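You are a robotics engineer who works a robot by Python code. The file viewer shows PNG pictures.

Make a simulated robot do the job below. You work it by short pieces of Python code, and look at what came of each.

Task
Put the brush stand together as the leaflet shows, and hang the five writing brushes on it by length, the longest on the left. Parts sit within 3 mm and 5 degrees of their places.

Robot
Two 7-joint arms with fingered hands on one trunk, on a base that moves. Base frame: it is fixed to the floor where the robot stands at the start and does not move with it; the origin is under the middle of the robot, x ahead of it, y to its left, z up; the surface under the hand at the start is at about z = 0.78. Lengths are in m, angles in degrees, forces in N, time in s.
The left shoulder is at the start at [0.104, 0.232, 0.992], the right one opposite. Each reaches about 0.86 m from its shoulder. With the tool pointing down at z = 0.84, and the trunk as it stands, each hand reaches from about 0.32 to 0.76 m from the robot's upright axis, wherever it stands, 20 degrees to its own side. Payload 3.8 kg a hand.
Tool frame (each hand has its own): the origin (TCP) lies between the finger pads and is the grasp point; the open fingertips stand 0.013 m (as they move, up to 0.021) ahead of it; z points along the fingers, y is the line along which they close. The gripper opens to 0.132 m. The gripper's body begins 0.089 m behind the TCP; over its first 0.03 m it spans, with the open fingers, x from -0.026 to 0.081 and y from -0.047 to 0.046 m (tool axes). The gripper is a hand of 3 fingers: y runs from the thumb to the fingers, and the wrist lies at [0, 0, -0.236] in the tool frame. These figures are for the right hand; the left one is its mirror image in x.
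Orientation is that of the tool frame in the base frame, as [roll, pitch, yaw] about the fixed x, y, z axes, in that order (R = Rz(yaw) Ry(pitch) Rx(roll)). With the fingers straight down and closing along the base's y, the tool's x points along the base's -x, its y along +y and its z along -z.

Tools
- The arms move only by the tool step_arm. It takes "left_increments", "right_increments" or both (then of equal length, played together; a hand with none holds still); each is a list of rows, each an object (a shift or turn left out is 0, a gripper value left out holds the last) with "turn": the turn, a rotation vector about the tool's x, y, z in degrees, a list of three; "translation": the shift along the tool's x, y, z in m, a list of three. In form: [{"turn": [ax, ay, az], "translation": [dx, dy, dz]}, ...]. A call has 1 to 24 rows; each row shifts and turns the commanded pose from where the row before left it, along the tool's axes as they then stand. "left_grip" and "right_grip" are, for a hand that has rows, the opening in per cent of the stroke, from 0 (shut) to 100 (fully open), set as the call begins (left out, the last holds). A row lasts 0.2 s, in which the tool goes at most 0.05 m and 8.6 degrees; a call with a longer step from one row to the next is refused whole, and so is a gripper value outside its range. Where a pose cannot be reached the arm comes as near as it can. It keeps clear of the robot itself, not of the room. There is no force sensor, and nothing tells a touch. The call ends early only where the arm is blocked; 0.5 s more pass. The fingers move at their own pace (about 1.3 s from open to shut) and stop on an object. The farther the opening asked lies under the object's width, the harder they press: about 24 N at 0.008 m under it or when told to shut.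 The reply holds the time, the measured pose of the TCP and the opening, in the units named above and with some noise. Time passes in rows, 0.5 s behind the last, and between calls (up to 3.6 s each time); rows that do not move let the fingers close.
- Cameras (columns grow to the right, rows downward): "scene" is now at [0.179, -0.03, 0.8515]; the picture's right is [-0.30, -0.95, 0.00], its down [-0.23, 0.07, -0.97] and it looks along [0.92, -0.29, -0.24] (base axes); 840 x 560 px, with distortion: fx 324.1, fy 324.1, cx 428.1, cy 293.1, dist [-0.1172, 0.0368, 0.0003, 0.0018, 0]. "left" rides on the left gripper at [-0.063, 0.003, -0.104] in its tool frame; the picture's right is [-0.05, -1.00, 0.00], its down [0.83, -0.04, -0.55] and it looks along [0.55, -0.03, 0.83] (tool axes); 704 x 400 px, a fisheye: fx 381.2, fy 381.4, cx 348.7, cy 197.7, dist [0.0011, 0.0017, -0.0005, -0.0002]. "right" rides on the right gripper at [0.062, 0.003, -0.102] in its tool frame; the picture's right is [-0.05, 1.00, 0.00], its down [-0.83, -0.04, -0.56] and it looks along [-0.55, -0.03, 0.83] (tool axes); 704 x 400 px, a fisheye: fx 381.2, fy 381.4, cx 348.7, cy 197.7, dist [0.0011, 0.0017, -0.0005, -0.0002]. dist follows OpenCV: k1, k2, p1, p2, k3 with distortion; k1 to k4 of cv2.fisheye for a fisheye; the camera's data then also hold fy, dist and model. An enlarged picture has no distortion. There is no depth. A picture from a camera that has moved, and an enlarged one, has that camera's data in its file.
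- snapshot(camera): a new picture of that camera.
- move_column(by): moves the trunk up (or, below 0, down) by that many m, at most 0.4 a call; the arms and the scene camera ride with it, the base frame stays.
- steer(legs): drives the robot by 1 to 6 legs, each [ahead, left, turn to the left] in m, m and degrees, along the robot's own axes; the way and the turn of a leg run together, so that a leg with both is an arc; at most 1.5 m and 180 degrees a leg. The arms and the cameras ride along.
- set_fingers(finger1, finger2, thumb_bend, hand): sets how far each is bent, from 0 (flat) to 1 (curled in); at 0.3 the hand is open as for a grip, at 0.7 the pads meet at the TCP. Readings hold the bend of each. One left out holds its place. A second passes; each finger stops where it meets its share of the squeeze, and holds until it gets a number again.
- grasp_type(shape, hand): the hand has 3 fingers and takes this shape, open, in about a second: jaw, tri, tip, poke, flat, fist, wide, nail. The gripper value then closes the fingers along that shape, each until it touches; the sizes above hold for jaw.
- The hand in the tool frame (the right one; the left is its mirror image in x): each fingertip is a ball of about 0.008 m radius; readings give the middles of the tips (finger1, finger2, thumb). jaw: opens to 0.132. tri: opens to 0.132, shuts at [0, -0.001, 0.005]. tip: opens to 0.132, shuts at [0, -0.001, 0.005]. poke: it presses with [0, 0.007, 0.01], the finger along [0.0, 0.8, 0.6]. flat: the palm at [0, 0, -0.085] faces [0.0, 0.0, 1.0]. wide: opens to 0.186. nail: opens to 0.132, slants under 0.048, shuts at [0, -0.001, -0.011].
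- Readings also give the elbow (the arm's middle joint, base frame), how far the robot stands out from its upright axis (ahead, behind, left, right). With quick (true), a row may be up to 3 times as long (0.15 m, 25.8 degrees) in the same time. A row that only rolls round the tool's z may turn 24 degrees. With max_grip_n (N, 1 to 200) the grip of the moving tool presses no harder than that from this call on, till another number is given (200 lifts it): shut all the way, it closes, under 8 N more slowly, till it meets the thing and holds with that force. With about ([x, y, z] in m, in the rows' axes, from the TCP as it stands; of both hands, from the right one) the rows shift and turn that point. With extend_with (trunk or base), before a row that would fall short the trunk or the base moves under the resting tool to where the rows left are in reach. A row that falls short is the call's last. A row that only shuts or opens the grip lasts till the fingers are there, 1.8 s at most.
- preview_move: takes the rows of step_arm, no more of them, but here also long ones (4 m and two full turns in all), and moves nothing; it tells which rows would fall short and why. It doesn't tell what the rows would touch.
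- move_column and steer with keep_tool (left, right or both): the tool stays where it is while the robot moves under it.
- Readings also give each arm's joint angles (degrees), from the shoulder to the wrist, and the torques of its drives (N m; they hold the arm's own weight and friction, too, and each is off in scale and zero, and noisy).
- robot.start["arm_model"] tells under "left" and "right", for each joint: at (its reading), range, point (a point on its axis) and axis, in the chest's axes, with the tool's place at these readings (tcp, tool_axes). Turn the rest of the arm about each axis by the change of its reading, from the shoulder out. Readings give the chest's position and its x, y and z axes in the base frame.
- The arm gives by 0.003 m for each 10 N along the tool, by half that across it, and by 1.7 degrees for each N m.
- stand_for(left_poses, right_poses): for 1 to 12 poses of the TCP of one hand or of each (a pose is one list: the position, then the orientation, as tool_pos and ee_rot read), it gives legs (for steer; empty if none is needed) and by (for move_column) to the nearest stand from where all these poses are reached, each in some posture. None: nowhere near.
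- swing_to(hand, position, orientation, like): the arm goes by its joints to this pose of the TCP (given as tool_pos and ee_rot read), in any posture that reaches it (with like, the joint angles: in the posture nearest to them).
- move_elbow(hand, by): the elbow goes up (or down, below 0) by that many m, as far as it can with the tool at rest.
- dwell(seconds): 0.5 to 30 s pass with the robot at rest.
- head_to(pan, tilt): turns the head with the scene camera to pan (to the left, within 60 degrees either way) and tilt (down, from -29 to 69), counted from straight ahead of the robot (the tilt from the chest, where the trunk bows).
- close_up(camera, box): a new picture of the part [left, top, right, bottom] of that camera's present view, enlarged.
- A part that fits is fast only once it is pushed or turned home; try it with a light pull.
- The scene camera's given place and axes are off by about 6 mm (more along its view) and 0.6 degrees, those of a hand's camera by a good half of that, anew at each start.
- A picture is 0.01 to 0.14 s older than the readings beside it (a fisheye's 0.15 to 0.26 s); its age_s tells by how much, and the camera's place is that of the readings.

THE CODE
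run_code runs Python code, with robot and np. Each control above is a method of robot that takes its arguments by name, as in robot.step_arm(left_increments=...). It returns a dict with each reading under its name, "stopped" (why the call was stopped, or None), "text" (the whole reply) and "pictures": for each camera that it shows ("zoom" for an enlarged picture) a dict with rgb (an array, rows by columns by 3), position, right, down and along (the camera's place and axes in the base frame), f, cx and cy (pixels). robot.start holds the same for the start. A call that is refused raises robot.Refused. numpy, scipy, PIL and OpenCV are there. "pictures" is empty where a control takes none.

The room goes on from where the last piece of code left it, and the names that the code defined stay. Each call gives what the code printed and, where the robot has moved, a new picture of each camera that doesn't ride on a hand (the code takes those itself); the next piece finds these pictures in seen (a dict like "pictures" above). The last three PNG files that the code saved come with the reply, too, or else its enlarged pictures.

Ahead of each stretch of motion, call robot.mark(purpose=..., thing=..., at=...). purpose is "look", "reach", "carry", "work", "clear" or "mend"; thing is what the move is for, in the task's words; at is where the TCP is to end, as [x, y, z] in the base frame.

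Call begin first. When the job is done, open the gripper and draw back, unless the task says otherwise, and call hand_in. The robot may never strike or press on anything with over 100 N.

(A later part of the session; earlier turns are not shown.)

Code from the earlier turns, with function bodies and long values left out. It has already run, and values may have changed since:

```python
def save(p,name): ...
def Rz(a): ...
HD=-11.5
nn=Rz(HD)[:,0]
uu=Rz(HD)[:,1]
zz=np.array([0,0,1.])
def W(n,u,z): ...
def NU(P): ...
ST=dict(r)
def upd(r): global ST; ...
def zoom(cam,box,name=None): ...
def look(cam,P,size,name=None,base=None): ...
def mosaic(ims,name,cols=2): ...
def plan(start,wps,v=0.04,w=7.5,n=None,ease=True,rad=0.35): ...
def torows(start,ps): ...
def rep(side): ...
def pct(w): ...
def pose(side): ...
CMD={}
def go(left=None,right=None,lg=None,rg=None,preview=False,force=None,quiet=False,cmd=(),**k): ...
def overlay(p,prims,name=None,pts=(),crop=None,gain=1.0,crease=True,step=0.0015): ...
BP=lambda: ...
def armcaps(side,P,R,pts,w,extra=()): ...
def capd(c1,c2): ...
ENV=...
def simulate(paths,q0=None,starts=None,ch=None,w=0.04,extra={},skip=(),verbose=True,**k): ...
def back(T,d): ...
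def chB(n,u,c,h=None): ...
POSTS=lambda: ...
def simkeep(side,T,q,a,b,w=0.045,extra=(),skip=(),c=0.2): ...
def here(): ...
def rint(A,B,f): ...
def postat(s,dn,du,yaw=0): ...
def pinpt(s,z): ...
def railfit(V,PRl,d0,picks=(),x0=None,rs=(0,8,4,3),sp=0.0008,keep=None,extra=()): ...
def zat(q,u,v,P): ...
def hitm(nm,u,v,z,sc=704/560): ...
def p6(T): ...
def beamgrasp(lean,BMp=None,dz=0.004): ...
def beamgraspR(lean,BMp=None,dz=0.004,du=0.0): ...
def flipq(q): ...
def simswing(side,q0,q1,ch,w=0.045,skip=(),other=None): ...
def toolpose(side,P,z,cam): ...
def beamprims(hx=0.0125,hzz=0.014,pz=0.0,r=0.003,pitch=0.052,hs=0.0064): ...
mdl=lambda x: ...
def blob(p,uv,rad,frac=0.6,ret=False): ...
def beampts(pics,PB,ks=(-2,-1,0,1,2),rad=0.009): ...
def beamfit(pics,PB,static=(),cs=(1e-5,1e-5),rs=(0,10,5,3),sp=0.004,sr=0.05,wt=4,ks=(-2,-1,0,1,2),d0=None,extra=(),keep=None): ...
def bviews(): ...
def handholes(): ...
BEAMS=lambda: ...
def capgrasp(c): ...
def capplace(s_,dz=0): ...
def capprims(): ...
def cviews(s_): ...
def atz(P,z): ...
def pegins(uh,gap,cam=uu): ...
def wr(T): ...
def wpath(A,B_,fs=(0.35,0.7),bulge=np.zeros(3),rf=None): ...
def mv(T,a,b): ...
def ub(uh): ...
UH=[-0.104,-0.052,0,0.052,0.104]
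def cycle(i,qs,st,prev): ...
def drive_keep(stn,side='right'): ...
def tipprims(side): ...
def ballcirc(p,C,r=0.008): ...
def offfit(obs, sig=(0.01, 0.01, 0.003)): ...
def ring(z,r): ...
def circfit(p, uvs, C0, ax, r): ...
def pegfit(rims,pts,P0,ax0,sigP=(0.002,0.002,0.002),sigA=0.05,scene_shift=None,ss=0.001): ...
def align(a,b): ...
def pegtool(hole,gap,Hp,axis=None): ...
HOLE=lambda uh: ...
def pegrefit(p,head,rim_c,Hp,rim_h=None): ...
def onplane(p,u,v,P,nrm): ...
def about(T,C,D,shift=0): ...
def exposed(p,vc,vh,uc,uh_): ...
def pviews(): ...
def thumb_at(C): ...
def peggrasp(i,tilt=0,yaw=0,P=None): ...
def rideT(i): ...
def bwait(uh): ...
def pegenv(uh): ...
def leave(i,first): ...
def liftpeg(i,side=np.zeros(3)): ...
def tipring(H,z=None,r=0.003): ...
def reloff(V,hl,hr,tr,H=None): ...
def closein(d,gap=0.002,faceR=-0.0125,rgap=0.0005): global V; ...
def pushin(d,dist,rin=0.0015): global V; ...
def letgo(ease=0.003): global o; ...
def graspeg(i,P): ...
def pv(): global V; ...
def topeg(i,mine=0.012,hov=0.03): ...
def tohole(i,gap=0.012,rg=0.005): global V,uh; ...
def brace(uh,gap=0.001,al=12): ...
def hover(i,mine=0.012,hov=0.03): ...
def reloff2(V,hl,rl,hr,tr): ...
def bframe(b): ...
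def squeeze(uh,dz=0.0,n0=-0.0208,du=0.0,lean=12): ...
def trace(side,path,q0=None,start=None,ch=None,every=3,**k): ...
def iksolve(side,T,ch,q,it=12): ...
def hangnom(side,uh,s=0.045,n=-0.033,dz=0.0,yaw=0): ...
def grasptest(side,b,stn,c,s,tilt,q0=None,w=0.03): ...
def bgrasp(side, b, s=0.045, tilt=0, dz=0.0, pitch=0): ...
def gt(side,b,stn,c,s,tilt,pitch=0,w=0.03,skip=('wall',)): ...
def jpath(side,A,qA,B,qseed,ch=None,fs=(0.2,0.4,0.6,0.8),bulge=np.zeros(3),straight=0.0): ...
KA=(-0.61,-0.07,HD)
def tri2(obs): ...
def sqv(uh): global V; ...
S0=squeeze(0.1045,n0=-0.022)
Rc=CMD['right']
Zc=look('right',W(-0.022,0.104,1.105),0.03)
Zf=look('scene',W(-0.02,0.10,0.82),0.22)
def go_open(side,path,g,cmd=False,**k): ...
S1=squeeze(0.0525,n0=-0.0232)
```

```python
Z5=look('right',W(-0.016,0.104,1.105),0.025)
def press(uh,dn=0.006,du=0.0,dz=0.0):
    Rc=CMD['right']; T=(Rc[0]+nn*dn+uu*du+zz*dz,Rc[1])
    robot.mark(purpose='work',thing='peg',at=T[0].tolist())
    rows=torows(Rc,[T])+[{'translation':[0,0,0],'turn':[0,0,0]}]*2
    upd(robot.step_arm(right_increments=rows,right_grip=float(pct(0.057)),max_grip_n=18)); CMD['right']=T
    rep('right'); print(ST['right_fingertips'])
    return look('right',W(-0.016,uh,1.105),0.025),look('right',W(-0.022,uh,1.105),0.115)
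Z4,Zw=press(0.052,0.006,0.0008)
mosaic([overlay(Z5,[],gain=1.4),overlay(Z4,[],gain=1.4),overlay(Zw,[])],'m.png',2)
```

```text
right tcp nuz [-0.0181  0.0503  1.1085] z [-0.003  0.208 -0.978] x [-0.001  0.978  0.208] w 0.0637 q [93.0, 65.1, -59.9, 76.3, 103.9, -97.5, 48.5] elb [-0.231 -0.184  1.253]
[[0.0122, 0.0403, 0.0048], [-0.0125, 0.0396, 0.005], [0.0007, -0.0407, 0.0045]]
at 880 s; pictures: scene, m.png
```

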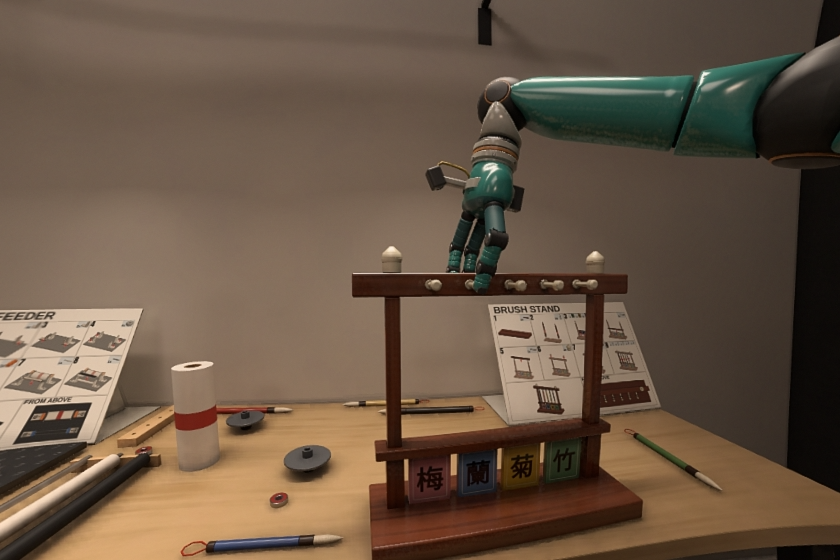

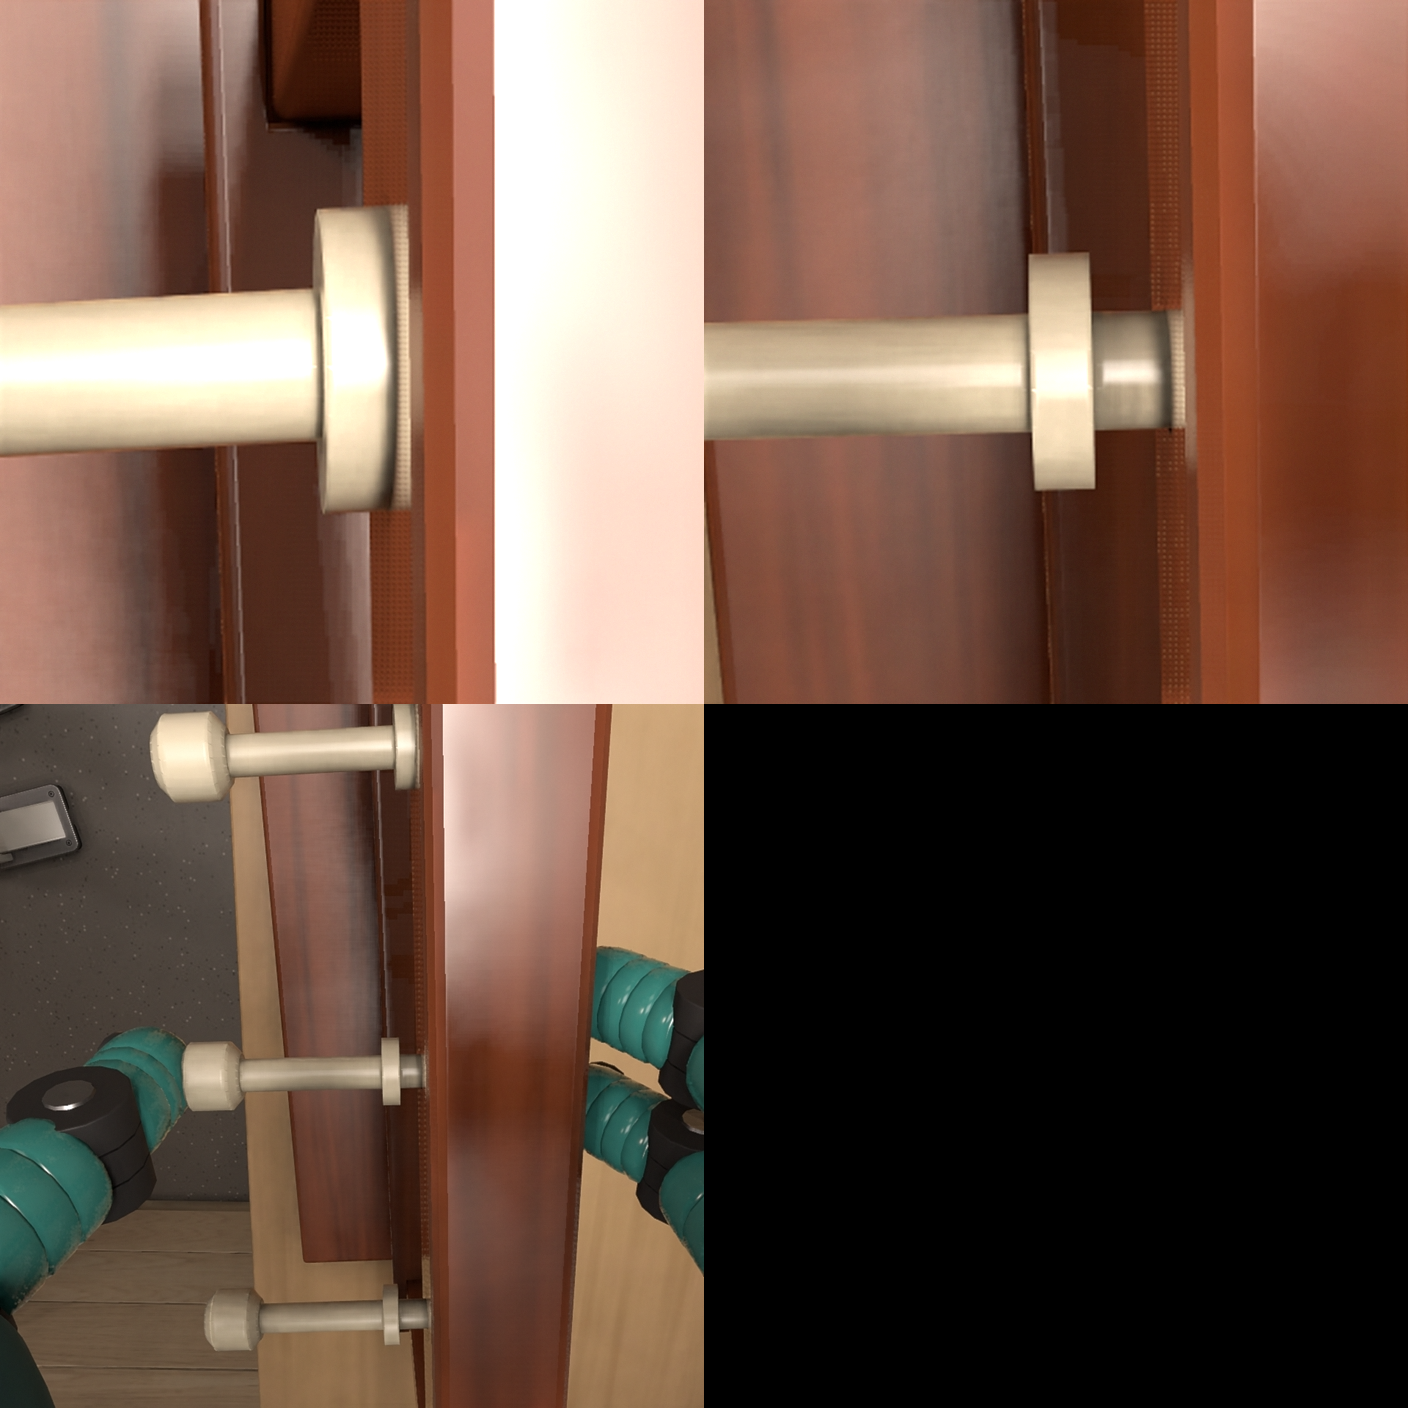

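```python
r=robot.snapshot(camera='right'); print({k:r[k] for k in r if k.startswith('right_') and ('width' in k or 'finger' in k or 'bend' in k)},r.get('clock'))
Z4=look('right',W(-0.016,0.052,1.105),0.025); mosaic([overlay(Z4,[],gain=1.4),overlay(look('right',W(-0.022,0.052,1.105),0.115),[])],'m.png',2)
```

```text
{} None
at 880 s; pictures: m.png
```

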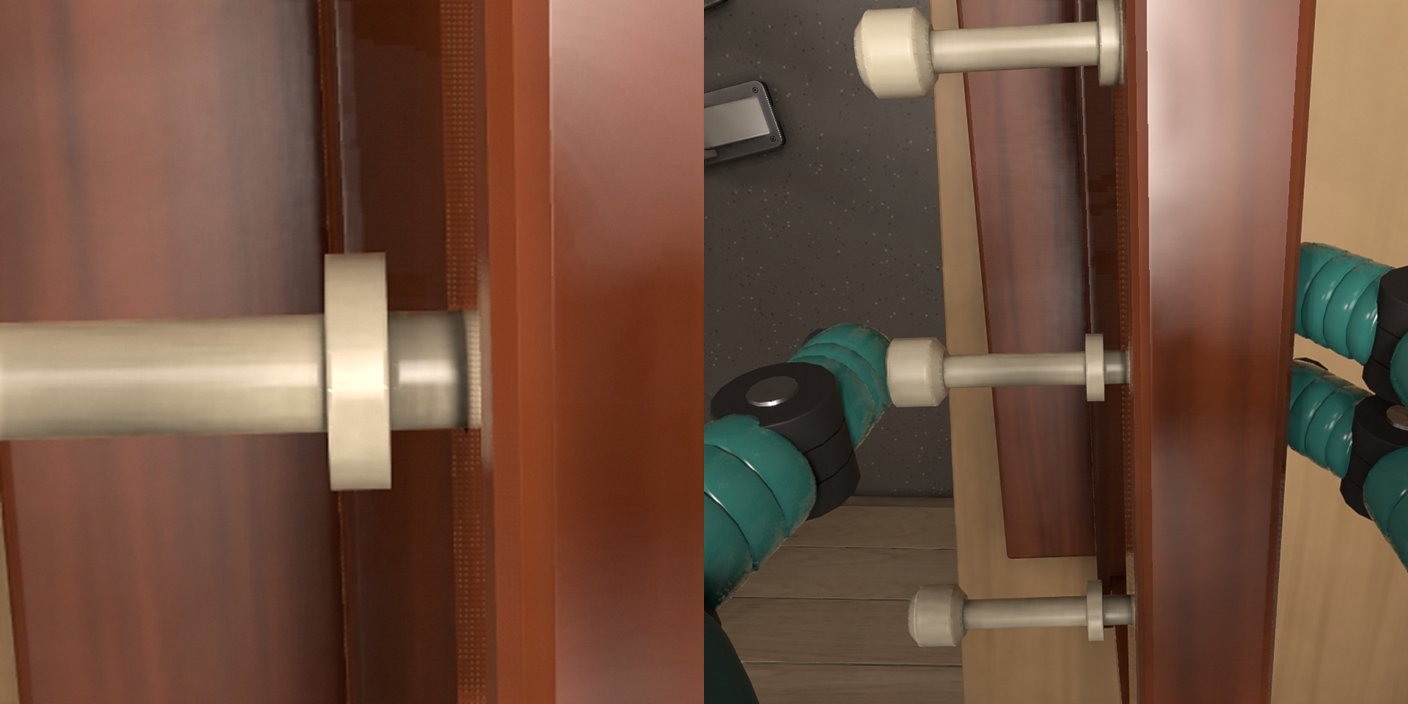

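```python
upd(robot.step_arm(right_increments=[{'translation':[0,0,0],'turn':[0,0,0]}]*3,right_grip=float(pct(0.052)),max_grip_n=30))
rep('right'); print(ST['right_fingertips'],ST['right_bend'])
Z4=look('right',W(-0.016,0.052,1.105),0.025); mosaic([overlay(Z4,[],gain=1.4),overlay(look('right',W(-0.022,0.052,1.105),0.115),[])],'m.png',2)
```

```text
right tcp nuz [-0.0181  0.0503  1.1086] z [-0.003  0.208 -0.978] x [-0.001  0.978  0.208] w 0.0586 q [93.0, 65.1, -59.9, 76.3, 103.9, -97.5, 48.6] elb [-0.231 -0.184  1.253]
[[0.0124, 0.0368, 0.0052], [-0.0118, 0.0368, 0.004], [-0.0014, -0.0398, 0.0049]] [0.52, 0.52, 0.52]
at 889 s; pictures: scene, m.png
```

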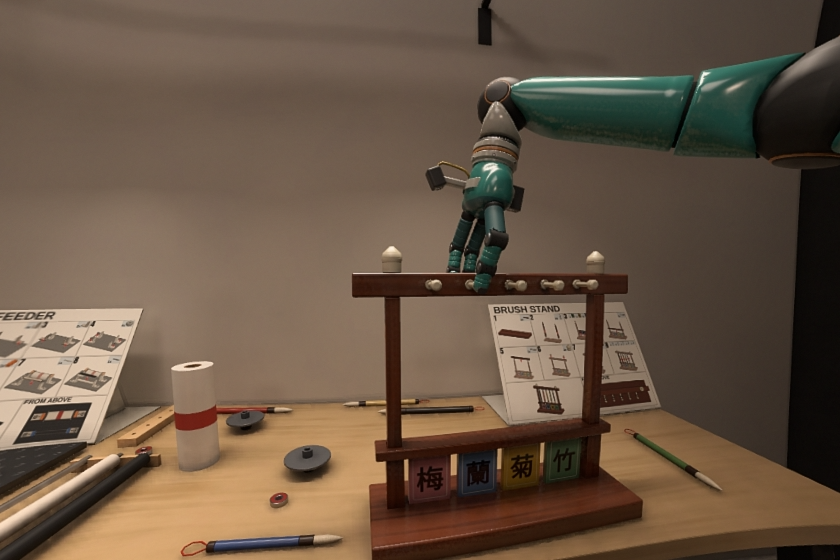

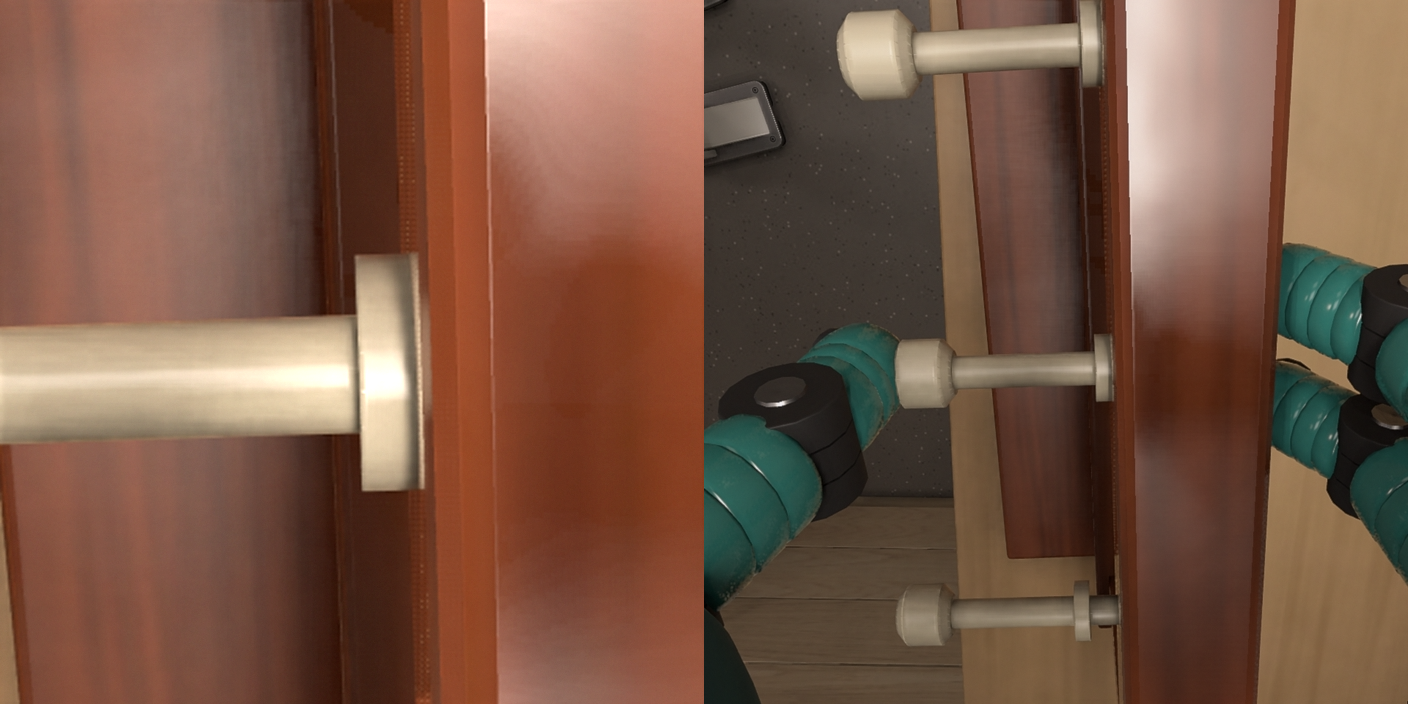

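```python
def press(uh,dn=0.0055,du=0.0,dz=0.0):
    Rc=CMD['right']; T=(Rc[0]+nn*dn+uu*du+zz*dz,Rc[1])
    robot.mark(purpose='work',thing='peg',at=T[0].tolist())
    rows=torows(Rc,[T])+[{'translation':[0,0,0],'turn':[0,0,0]}]*4
    upd(robot.step_arm(right_increments=rows,right_grip=float(pct(0.052)),max_grip_n=30)); CMD['right']=T
    rep('right'); print(ST['right_fingertips'])
    return look('right',W(-0.016,uh,1.105),0.025),look('right',W(-0.022,uh,1.105),0.115)
def nextpress(uh,n0=-0.0225):
    S=squeeze(uh+0.0018,n0=n0)
    robot.mark(purpose='reach',thing='peg',at=S[0].tolist())
    go_open('right',[S],pct(0.088),cmd=True,v=0.02)
    th=NU(tipprims('right')[2]); print('thumb',th)
    Za=look('right',W(-0.022,uh,1.105),0.115)
    if abs(th[1]-uh-0.0005)>0.0022 or abs(th[2]-1.1043)>0.0022: raise RuntimeError('line-up')
    Z,Zw=press(uh)
    mosaic([overlay(Za,[]),overlay(Z,[],gain=1.4)],'m.png',2)
nextpress(0.0)
```

```text
right tcp nuz [-0.0226 -0.0004  1.1084] z [-0.002  0.209 -0.978] x [-0.002  0.978  0.209] w 0.0865 q [91.6, 72.3, -60.5, 78.7, 106.3, -97.4, 43.9] elb [-0.251 -0.22   1.259]
   err mm [-0.1 -1.2 -1. ] t 891.7
thumb [-0.0752  0.0003  1.1042]
right tcp nuz [-0.0175  0.0001  1.1077] z [-0.001  0.21  -0.978] x [0.001 0.978 0.21 ] w 0.0585 q [91.8, 71.5, -60.6, 77.1, 105.9, -97.6, 43.2] elb [-0.249 -0.217  1.255]
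[[0.0123, 0.0363, 0.0056], [-0.0117, 0.0357, 0.005], [0.0, -0.0399, 0.0035]]
at 896 s; pictures: scene, m.png
```

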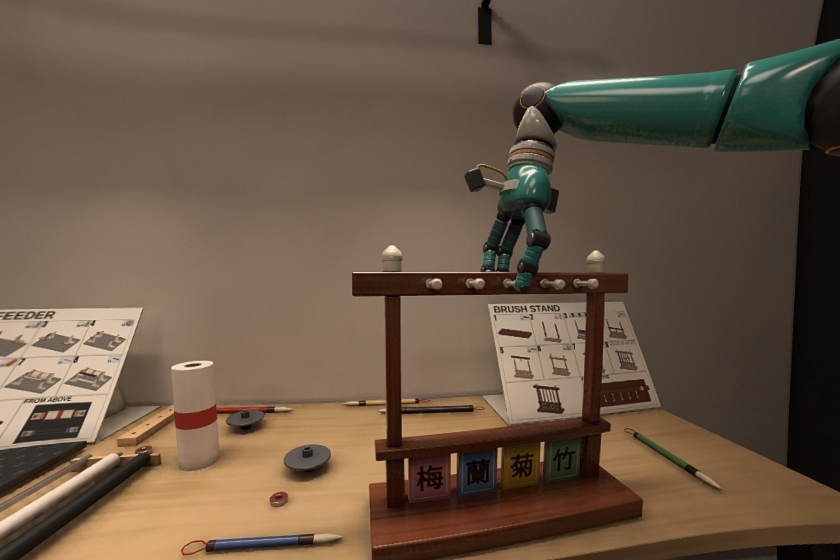

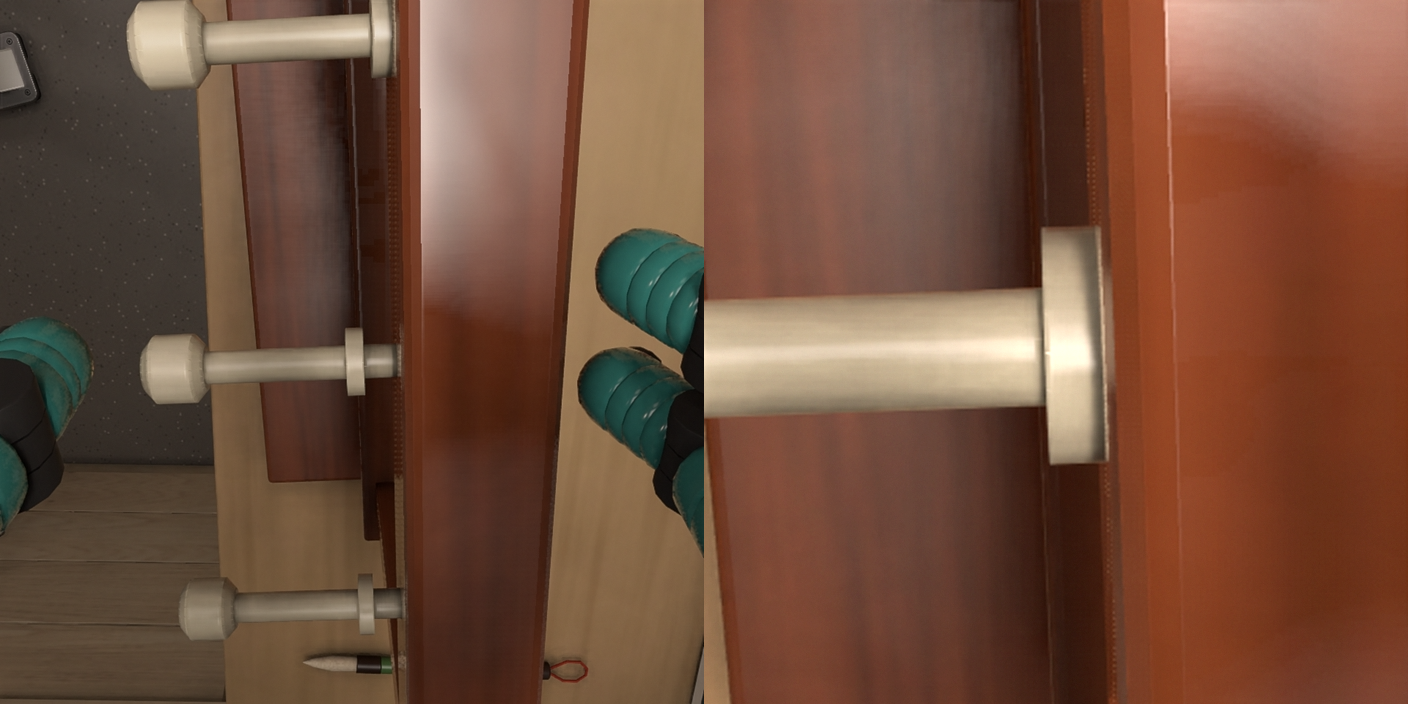

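```python
nextpress(-0.052)
```

```text
right tcp nuz [-0.0218 -0.0515  1.1085] z [-0.003  0.208 -0.978] x [-0.002  0.978  0.208] w 0.0855 q [88.9, 77.3, -59.1, 77.5, 106.9, -98.7, 37.7] elb [-0.268 -0.247  1.256]
   err mm [ 0.7 -0.3 -0.9] t 899.0
thumb [-0.074  -0.0514  1.1042]
right tcp nuz [-0.0165 -0.0518  1.1097] z [-0.002  0.208 -0.978] x [-0.001  0.978  0.208] w 0.0586 q [89.2, 76.4, -59.2, 75.8, 106.4, -99.0, 36.9] elb [-0.265 -0.24   1.254]
[[0.0121, 0.0363, 0.005], [-0.012, 0.0355, 0.0052], [0.0002, -0.0404, 0.0039]]
at 903 s; pictures: scene, m.png
```

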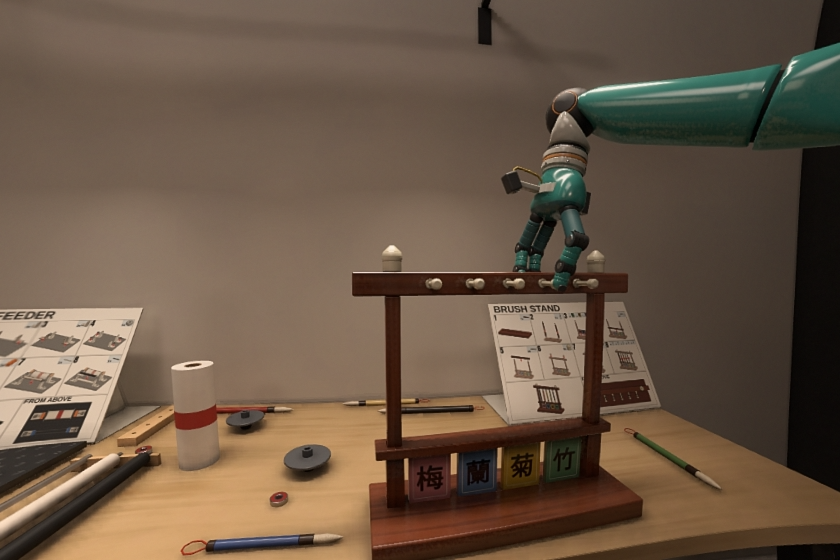

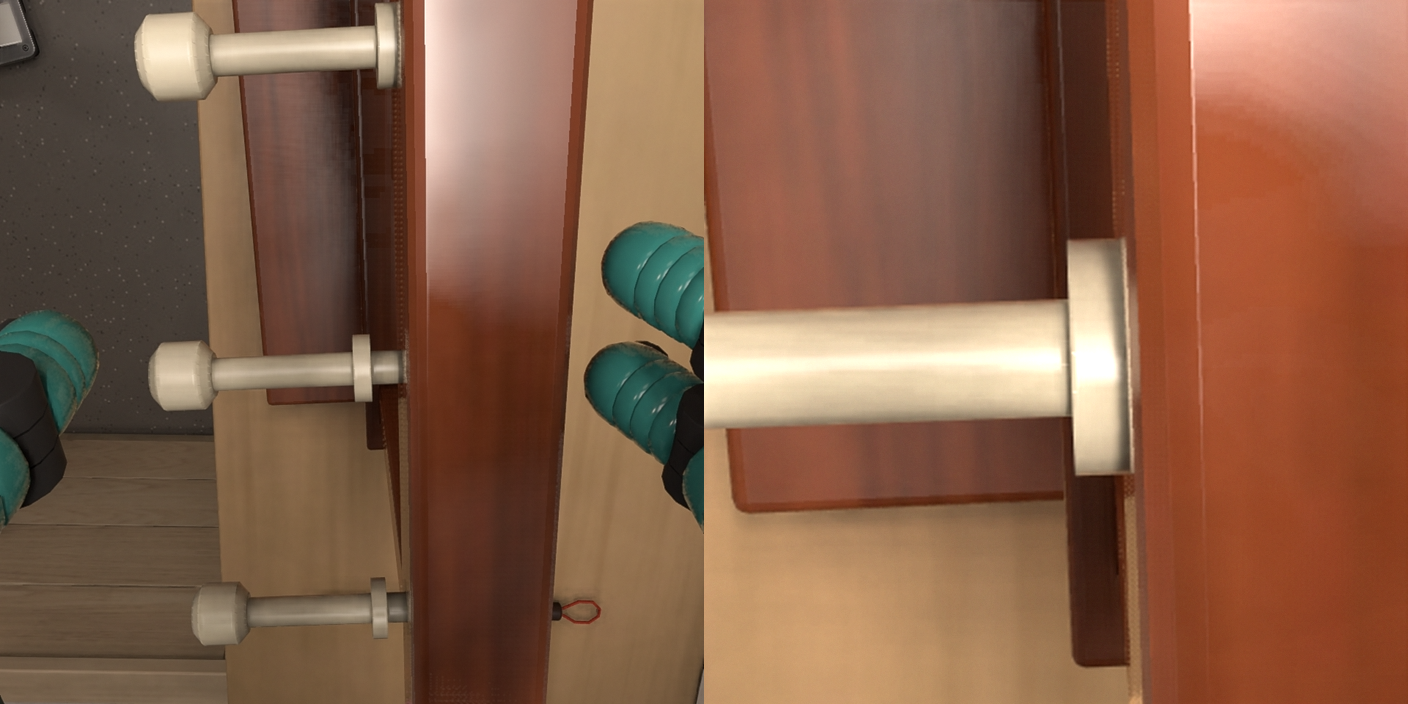

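```python
ok=True
for w_ in (0.088,0.058):
    dd=capd(armcaps('right',*squeeze(-0.104,n0=-0.018),None,w_),[('capR',)+ENV['capR']]); print(dd); ok&=dd[0]>0.008
if ok: nextpress(-0.105,n0=-0.0222)
```

```text
(np.float64(0.022494422540285428), 'f2c', 'capR')
(np.float64(0.01883950085363073), 'f2c', 'capR')
right tcp nuz [-0.022 -0.105  1.111] z [-0.002  0.21  -0.978] x [-0.003  0.978  0.21 ] w 0.0862 q [86.5, 81.5, -57.9, 74.2, 107.1, -100.2, 30.3] elb [-0.286 -0.264  1.258]
   err mm [ 0.2 -0.9  1.6] t 906.1
thumb [-0.075  -0.1041  1.1074]
Traceback (most recent call last):
  File "code268", line 4, in <module>
    if ok: nextpress(-0.105,n0=-0.0222)
           ~~~~~~~~~^^^^^^^^^^^^^^^^^^^
  File "code266", line 14, in nextpress
    if abs(th[1]-uh-0.0005)>0.0022 or abs(th[2]-1.1043)>0.0022: raise RuntimeError('line-up')
                                                                ^^^^^^^^^^^^^^^^^^^^^^^^^^^^^
RuntimeError: line-up
at 906 s; pictures: scene, 1627_zoom.png
```

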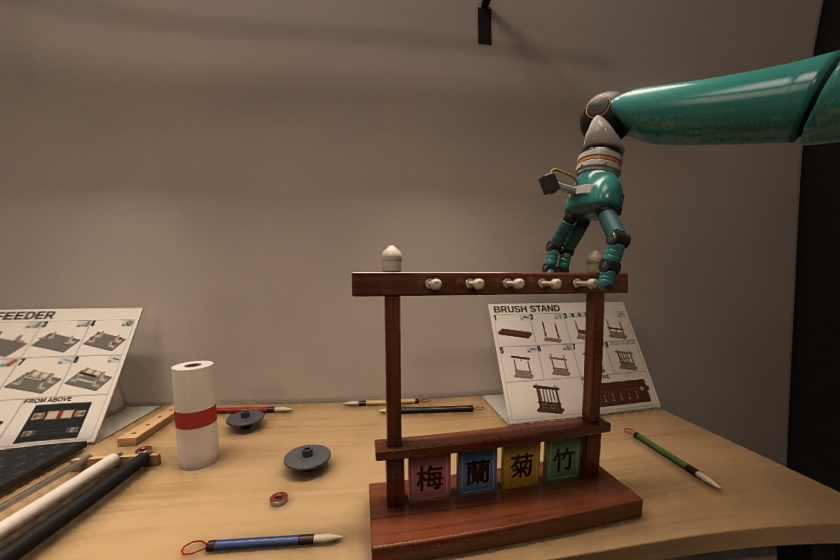

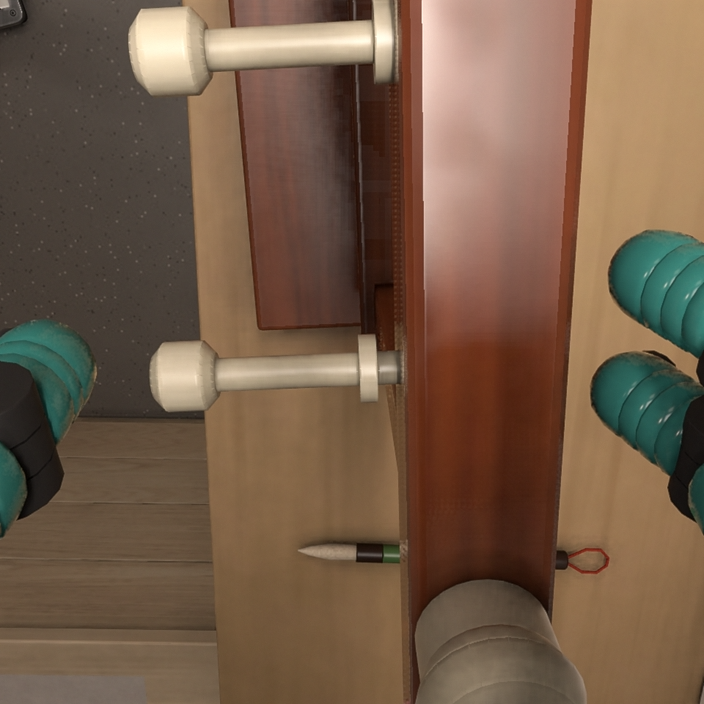

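```python
Rc=CMD['right']
go(right=[(Rc[0]-zz*0.0022-uu*0.0005,Rc[1])],cmd=True,v=0.003)
print(NU(tipprims('right')[2]))
Z,Zw=press(-0.104)
mosaic([overlay(Zw,[]),overlay(Z,[],gain=1.4)],'m.png',2)
```

```text
right tcp nuz [-0.0208 -0.1058  1.1074] z [-0.002  0.208 -0.978] x [-0.004  0.978  0.208] w 0.0862 q [86.1, 81.7, -57.9, 74.5, 107.1, -99.8, 30.3] elb [-0.285 -0.262  1.255]
   err mm [ 1.4 -1.1  0.2] deg [0.01 0.09 0.25] tq [11.85, 6.65, 6.53, 0.03, 0.14, 0.14, -0.09] t 907.0
[-0.0738 -0.1049  1.1039]
right tcp nuz [-0.0158 -0.105   1.1071] z [ 0.     0.208 -0.978] x [-0.003  0.978  0.208] w 0.0582 q [86.4, 80.7, -58.1, 73.0, 106.5, -100.0, 29.6] elb [-0.284 -0.259  1.251]
[[0.0122, 0.0366, 0.0055], [-0.0119, 0.0355, 0.0054], [0.0, -0.039, 0.0034]]
at 911 s; pictures: scene, m.png
```

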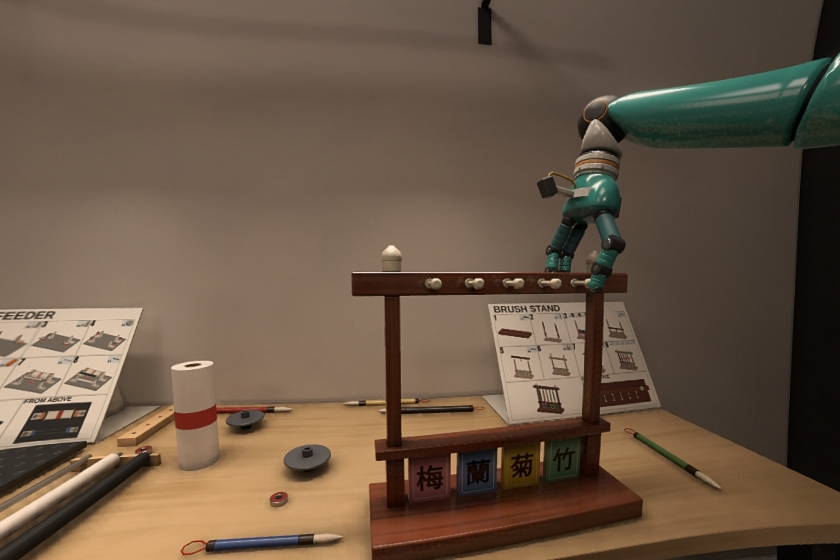

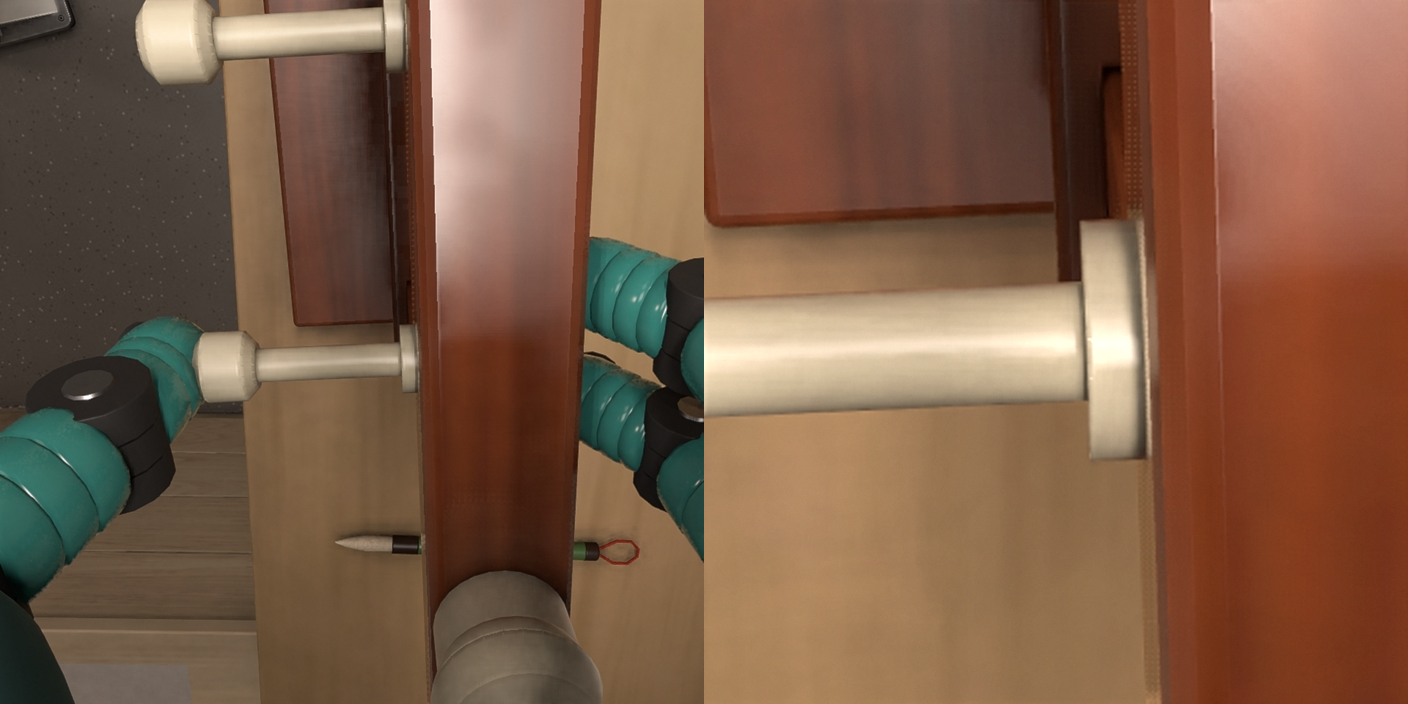

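```python
Rc=CMD['right']
Gg=bgrasp('right','green',0.065,0,0.0025)
a1=(Rc[0]-nn*0.004,Rc[1]); a2=back(a1,0.03); a3=(a1[0]+zz*0.075-uu*0.012-nn*0.005,a1[1])
Rw=(W(-0.12,-0.29,1.12),Gg[1])
pr=[a2,a3,(W(-0.075,-0.18,1.185),rint(Rc[1],Gg[1],0.35)),Rw]
for u_ in UH: ENV['peg%d'%round(u_*1e3)]=(W(-0.015,u_,1.105),W(-0.046,u_,1.105),0.0065)
s=simulate({'right':pr},starts={'right':a1},w={'left':0.03,'right':0.088},v=0.012,w_=None) if False else simulate({'right':pr},starts={'right':a1},w={'left':0.03,'right':0.088},v=0.012)
s=simulate({'right':pr[1:]},starts={'right':a2},w={'left':0.03,'right':0.088},v=0.012)
q=simkeep('right',Rw,s['q']['right'],here(),KA,w=0.088)
```

```text
n 25 ikerr 0.0002 env (np.float64(0.006), 'right', 'f2tip', 'tbeam', 0) self (np.float64(0.348), 'upper', 'upper', 6) margin {'right': (4, 6)} {'right': ([91.0, 108.0, -73.0, 86.0, 107.0, -100.0, -71.0], [-0.41, -0.33, 1.29])}
n 23 ikerr 0.0002 env (np.float64(0.016), 'right', 'f2tip', 'capR', 6) self (np.float64(0.348), 'upper', 'upper', 7) margin {'right': (4, 6)} {'right': ([90.0, 108.0, -72.0, 86.0, 107.0, -100.0, -71.0], [-0.41, -0.33, 1.29])}
keep 0.0002 (np.float64(0.086), 'f2b', 'tbeam', np.float64(0.0)) [107.  65. -75.  89. 108. -99. -36.] [-0.33 -0.49  1.3 ]
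at 913 s; pictures: none, as the robot has not moved
```

```python
a1=(Rc[0]-nn*0.003,Rc[1])
pr=[(a1[0]+zz*0.022-uu*0.012,a1[1]),(a1[0]+zz*0.035-uu*0.06,a1[1]),(W(-0.03,-0.25,1.135),rint(Rc[1],Gg[1],0.15)),(W(-0.12,-0.30,1.10),Gg[1])]
s=simulate({'right':pr},starts={'right':a1},w={'left':0.03,'right':0.092},v=0.012)
s=simulate({'right':pr[1:]},starts={'right':pr[0]},w={'left':0.03,'right':0.092},v=0.012)
q=simkeep('right',pr[-1],s['q']['right'],here(),KA,w=0.088)
go(right=pr,preview=True)
```

```text
n 24 ikerr 0.0001 env (np.float64(0.009), 'right', 'f2tip', 'tbeam', 0) self (np.float64(0.349), 'upper', 'upper', 1) margin {'right': (8, 6)} {'right': ([85.0, 109.0, -71.0, 87.0, 107.0, -97.0, -72.0], [-0.41, -0.34, 1.29])}
n 22 ikerr 0.0001 env (np.float64(0.012), 'right', 'f1tip', 'capR', 4) self (np.float64(0.349), 'upper', 'upper', 0) margin {'right': (8, 6)} {'right': ([84.0, 109.0, -70.0, 87.0, 107.0, -97.0, -72.0], [-0.41, -0.34, 1.29])}
keep 0.0001 (np.float64(0.087), 'f2b', 'tbeam', np.float64(1.0)) [103.  66. -72.  90. 105. -99. -36.] [-0.33 -0.5   1.28]
15 rows every row is in reach
right fingertips at the last pose, as now bent (base frame): [[0.104, -0.349, 1.095], [0.127, -0.355, 1.095], [0.094, -0.425, 1.096]]
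at 916 s; pictures: scene
```

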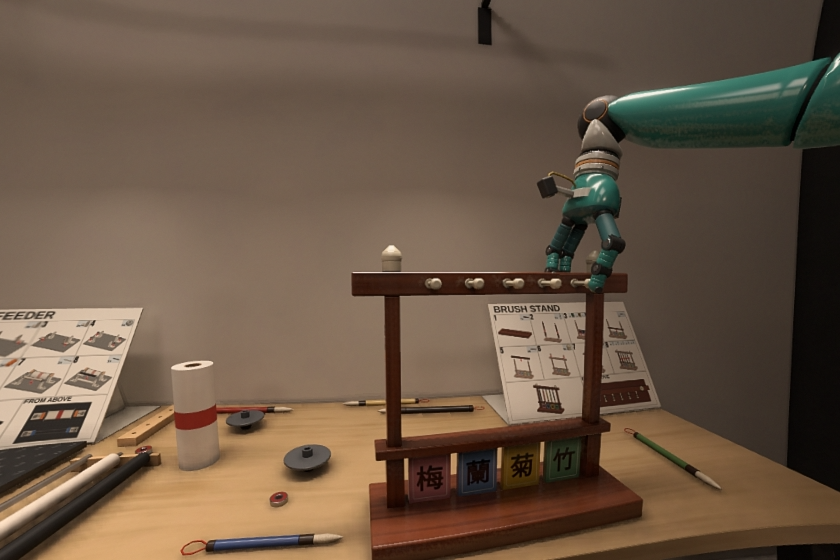

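```python
robot.mark(purpose='clear',thing='peg',at=pr[-1][0].tolist())
go_open('right',pr,pct(0.10),cmd=True,v=0.028)
Zp=look('scene',W(-0.03,0,1.11),0.34)
robot.mark(purpose='reach',thing='blue and green brushes',at=Gg[0].tolist())
PEGX={}
drive_keep(KA)
save(Zp,'x.png')
```

```text
right tcp nuz [-0.1187 -0.3016  1.1002] z [ 0.004 -0.    -1.   ] x [-0.996  0.085 -0.004] w 0.0993 q [71.1, 109.0, -56.5, 85.5, 107.4, -97.1, -72.9] elb [-0.413 -0.336  1.288]
   err mm [ 1.3 -1.6  0.2] t 921.4
keep 0.0001 (np.float64(0.105), 'f2c', 'tbeam', np.float64(1.0)) [  97.   64.  -63.   90.  101. -103.  -36.] [-0.33 -0.5   1.26]
riding arm (np.float64(0.115), 'f1c', 'tbeam', np.float64(1.0))
base [-0.6065 -0.0701] -11.3
kept to mm [-2.3  3.2  0.4] t 927.0
right tcp nuz [-0.121  -0.2984  1.1006] z [-0.001  0.    -1.   ] x [-0.996  0.087  0.001] w 0.0993 q [93.1, 62.3, -58.6, 89.7, 98.7, -105.7, -35.3] elb [-0.325 -0.498  1.253]
left tcp nuz [-0.1203  0.3187  1.1167] z [ 0.001  0.002 -1.   ] x [0.061 0.998 0.002] w 0.0312 q [94.2, 78.8, -65.9, 82.2, 101.4, -103.8, 23.1] elb [-0.392  0.417  1.273]
at 927 s; pictures: scene, x.png
```

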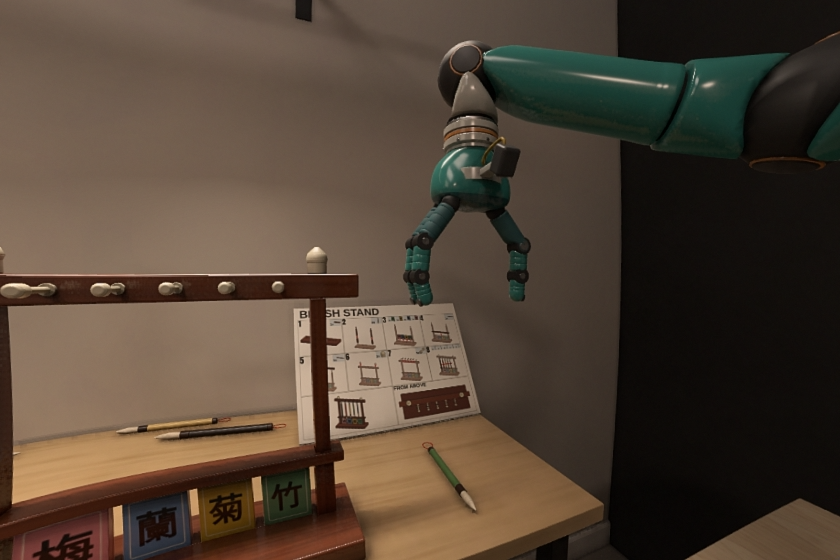

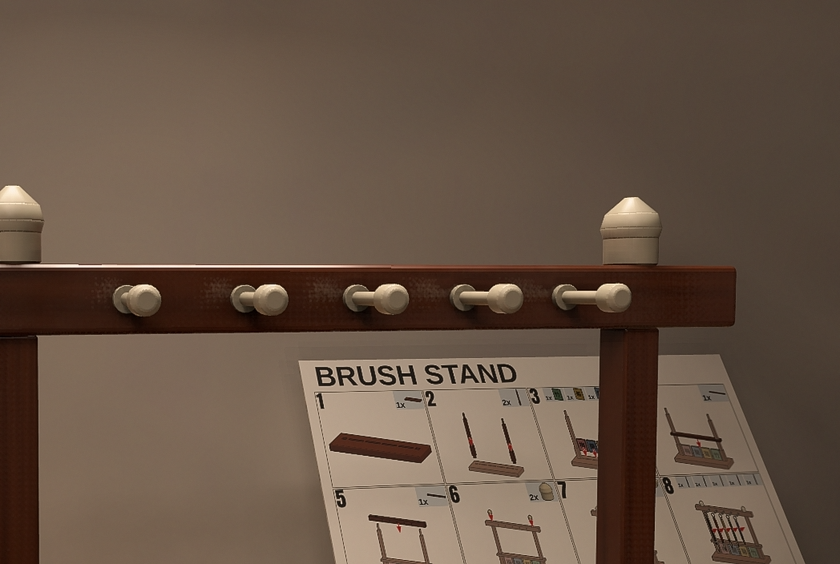

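```python
Zl=zoom('scene',[395,335,485,395]); Zl2=zoom('scene',[305,380,395,440]); Zf=zoom('scene',[105,395,305,465]); Zg_=zoom('scene',[405,430,495,520])
mosaic([overlay(z,[],gain=1.3) for z in (Zl,Zl2,Zf,Zg_)],'m.png',2)
for c in (0.1,0.0):
    ch=chB(*here()[:2],c,here()[2])
    for s_ in('left','right'):
        T=pose(s_); q,e,_=iksolve(s_,(T[0]-zz*(0.2-c),T[1]),ch,ST[s_+'_joint angles'],3); print(c,s_,q.round(),round(e,4))
    for s_,b in(('left','blue'),('right','green')):
        q,e,_=iksolve(s_,bgrasp(s_,b,0.06,0,0.0025),ch,ST[s_+'_joint angles'],3); print('   ',b,q.round(),round(e,4))
```

```text
0.1 left [ 104.   90.  -61.   92.  104. -106.   27.] 0.0
0.1 right [ 105.   70.  -56.  100.  102. -107.  -29.] 0.0001
    blue [ 87.  70. -68.  70.  91. -82.  17.] 0.0
    green [ 96.  43. -64.  39.  82. -87. -70.] 0.0
0.0 left [ 111.   98.  -54.  100.  106. -108.   30.] 0.0
0.0 right [ 114.   76.  -50.  108.  104. -110.  -23.] 0.0002
    blue [104.  83. -61.  82.  94. -95.  21.] 0.0
    green [ 112.   58.  -58.   59.   83. -100.  -60.] 0.0001
at 927 s; pictures: m.png
```

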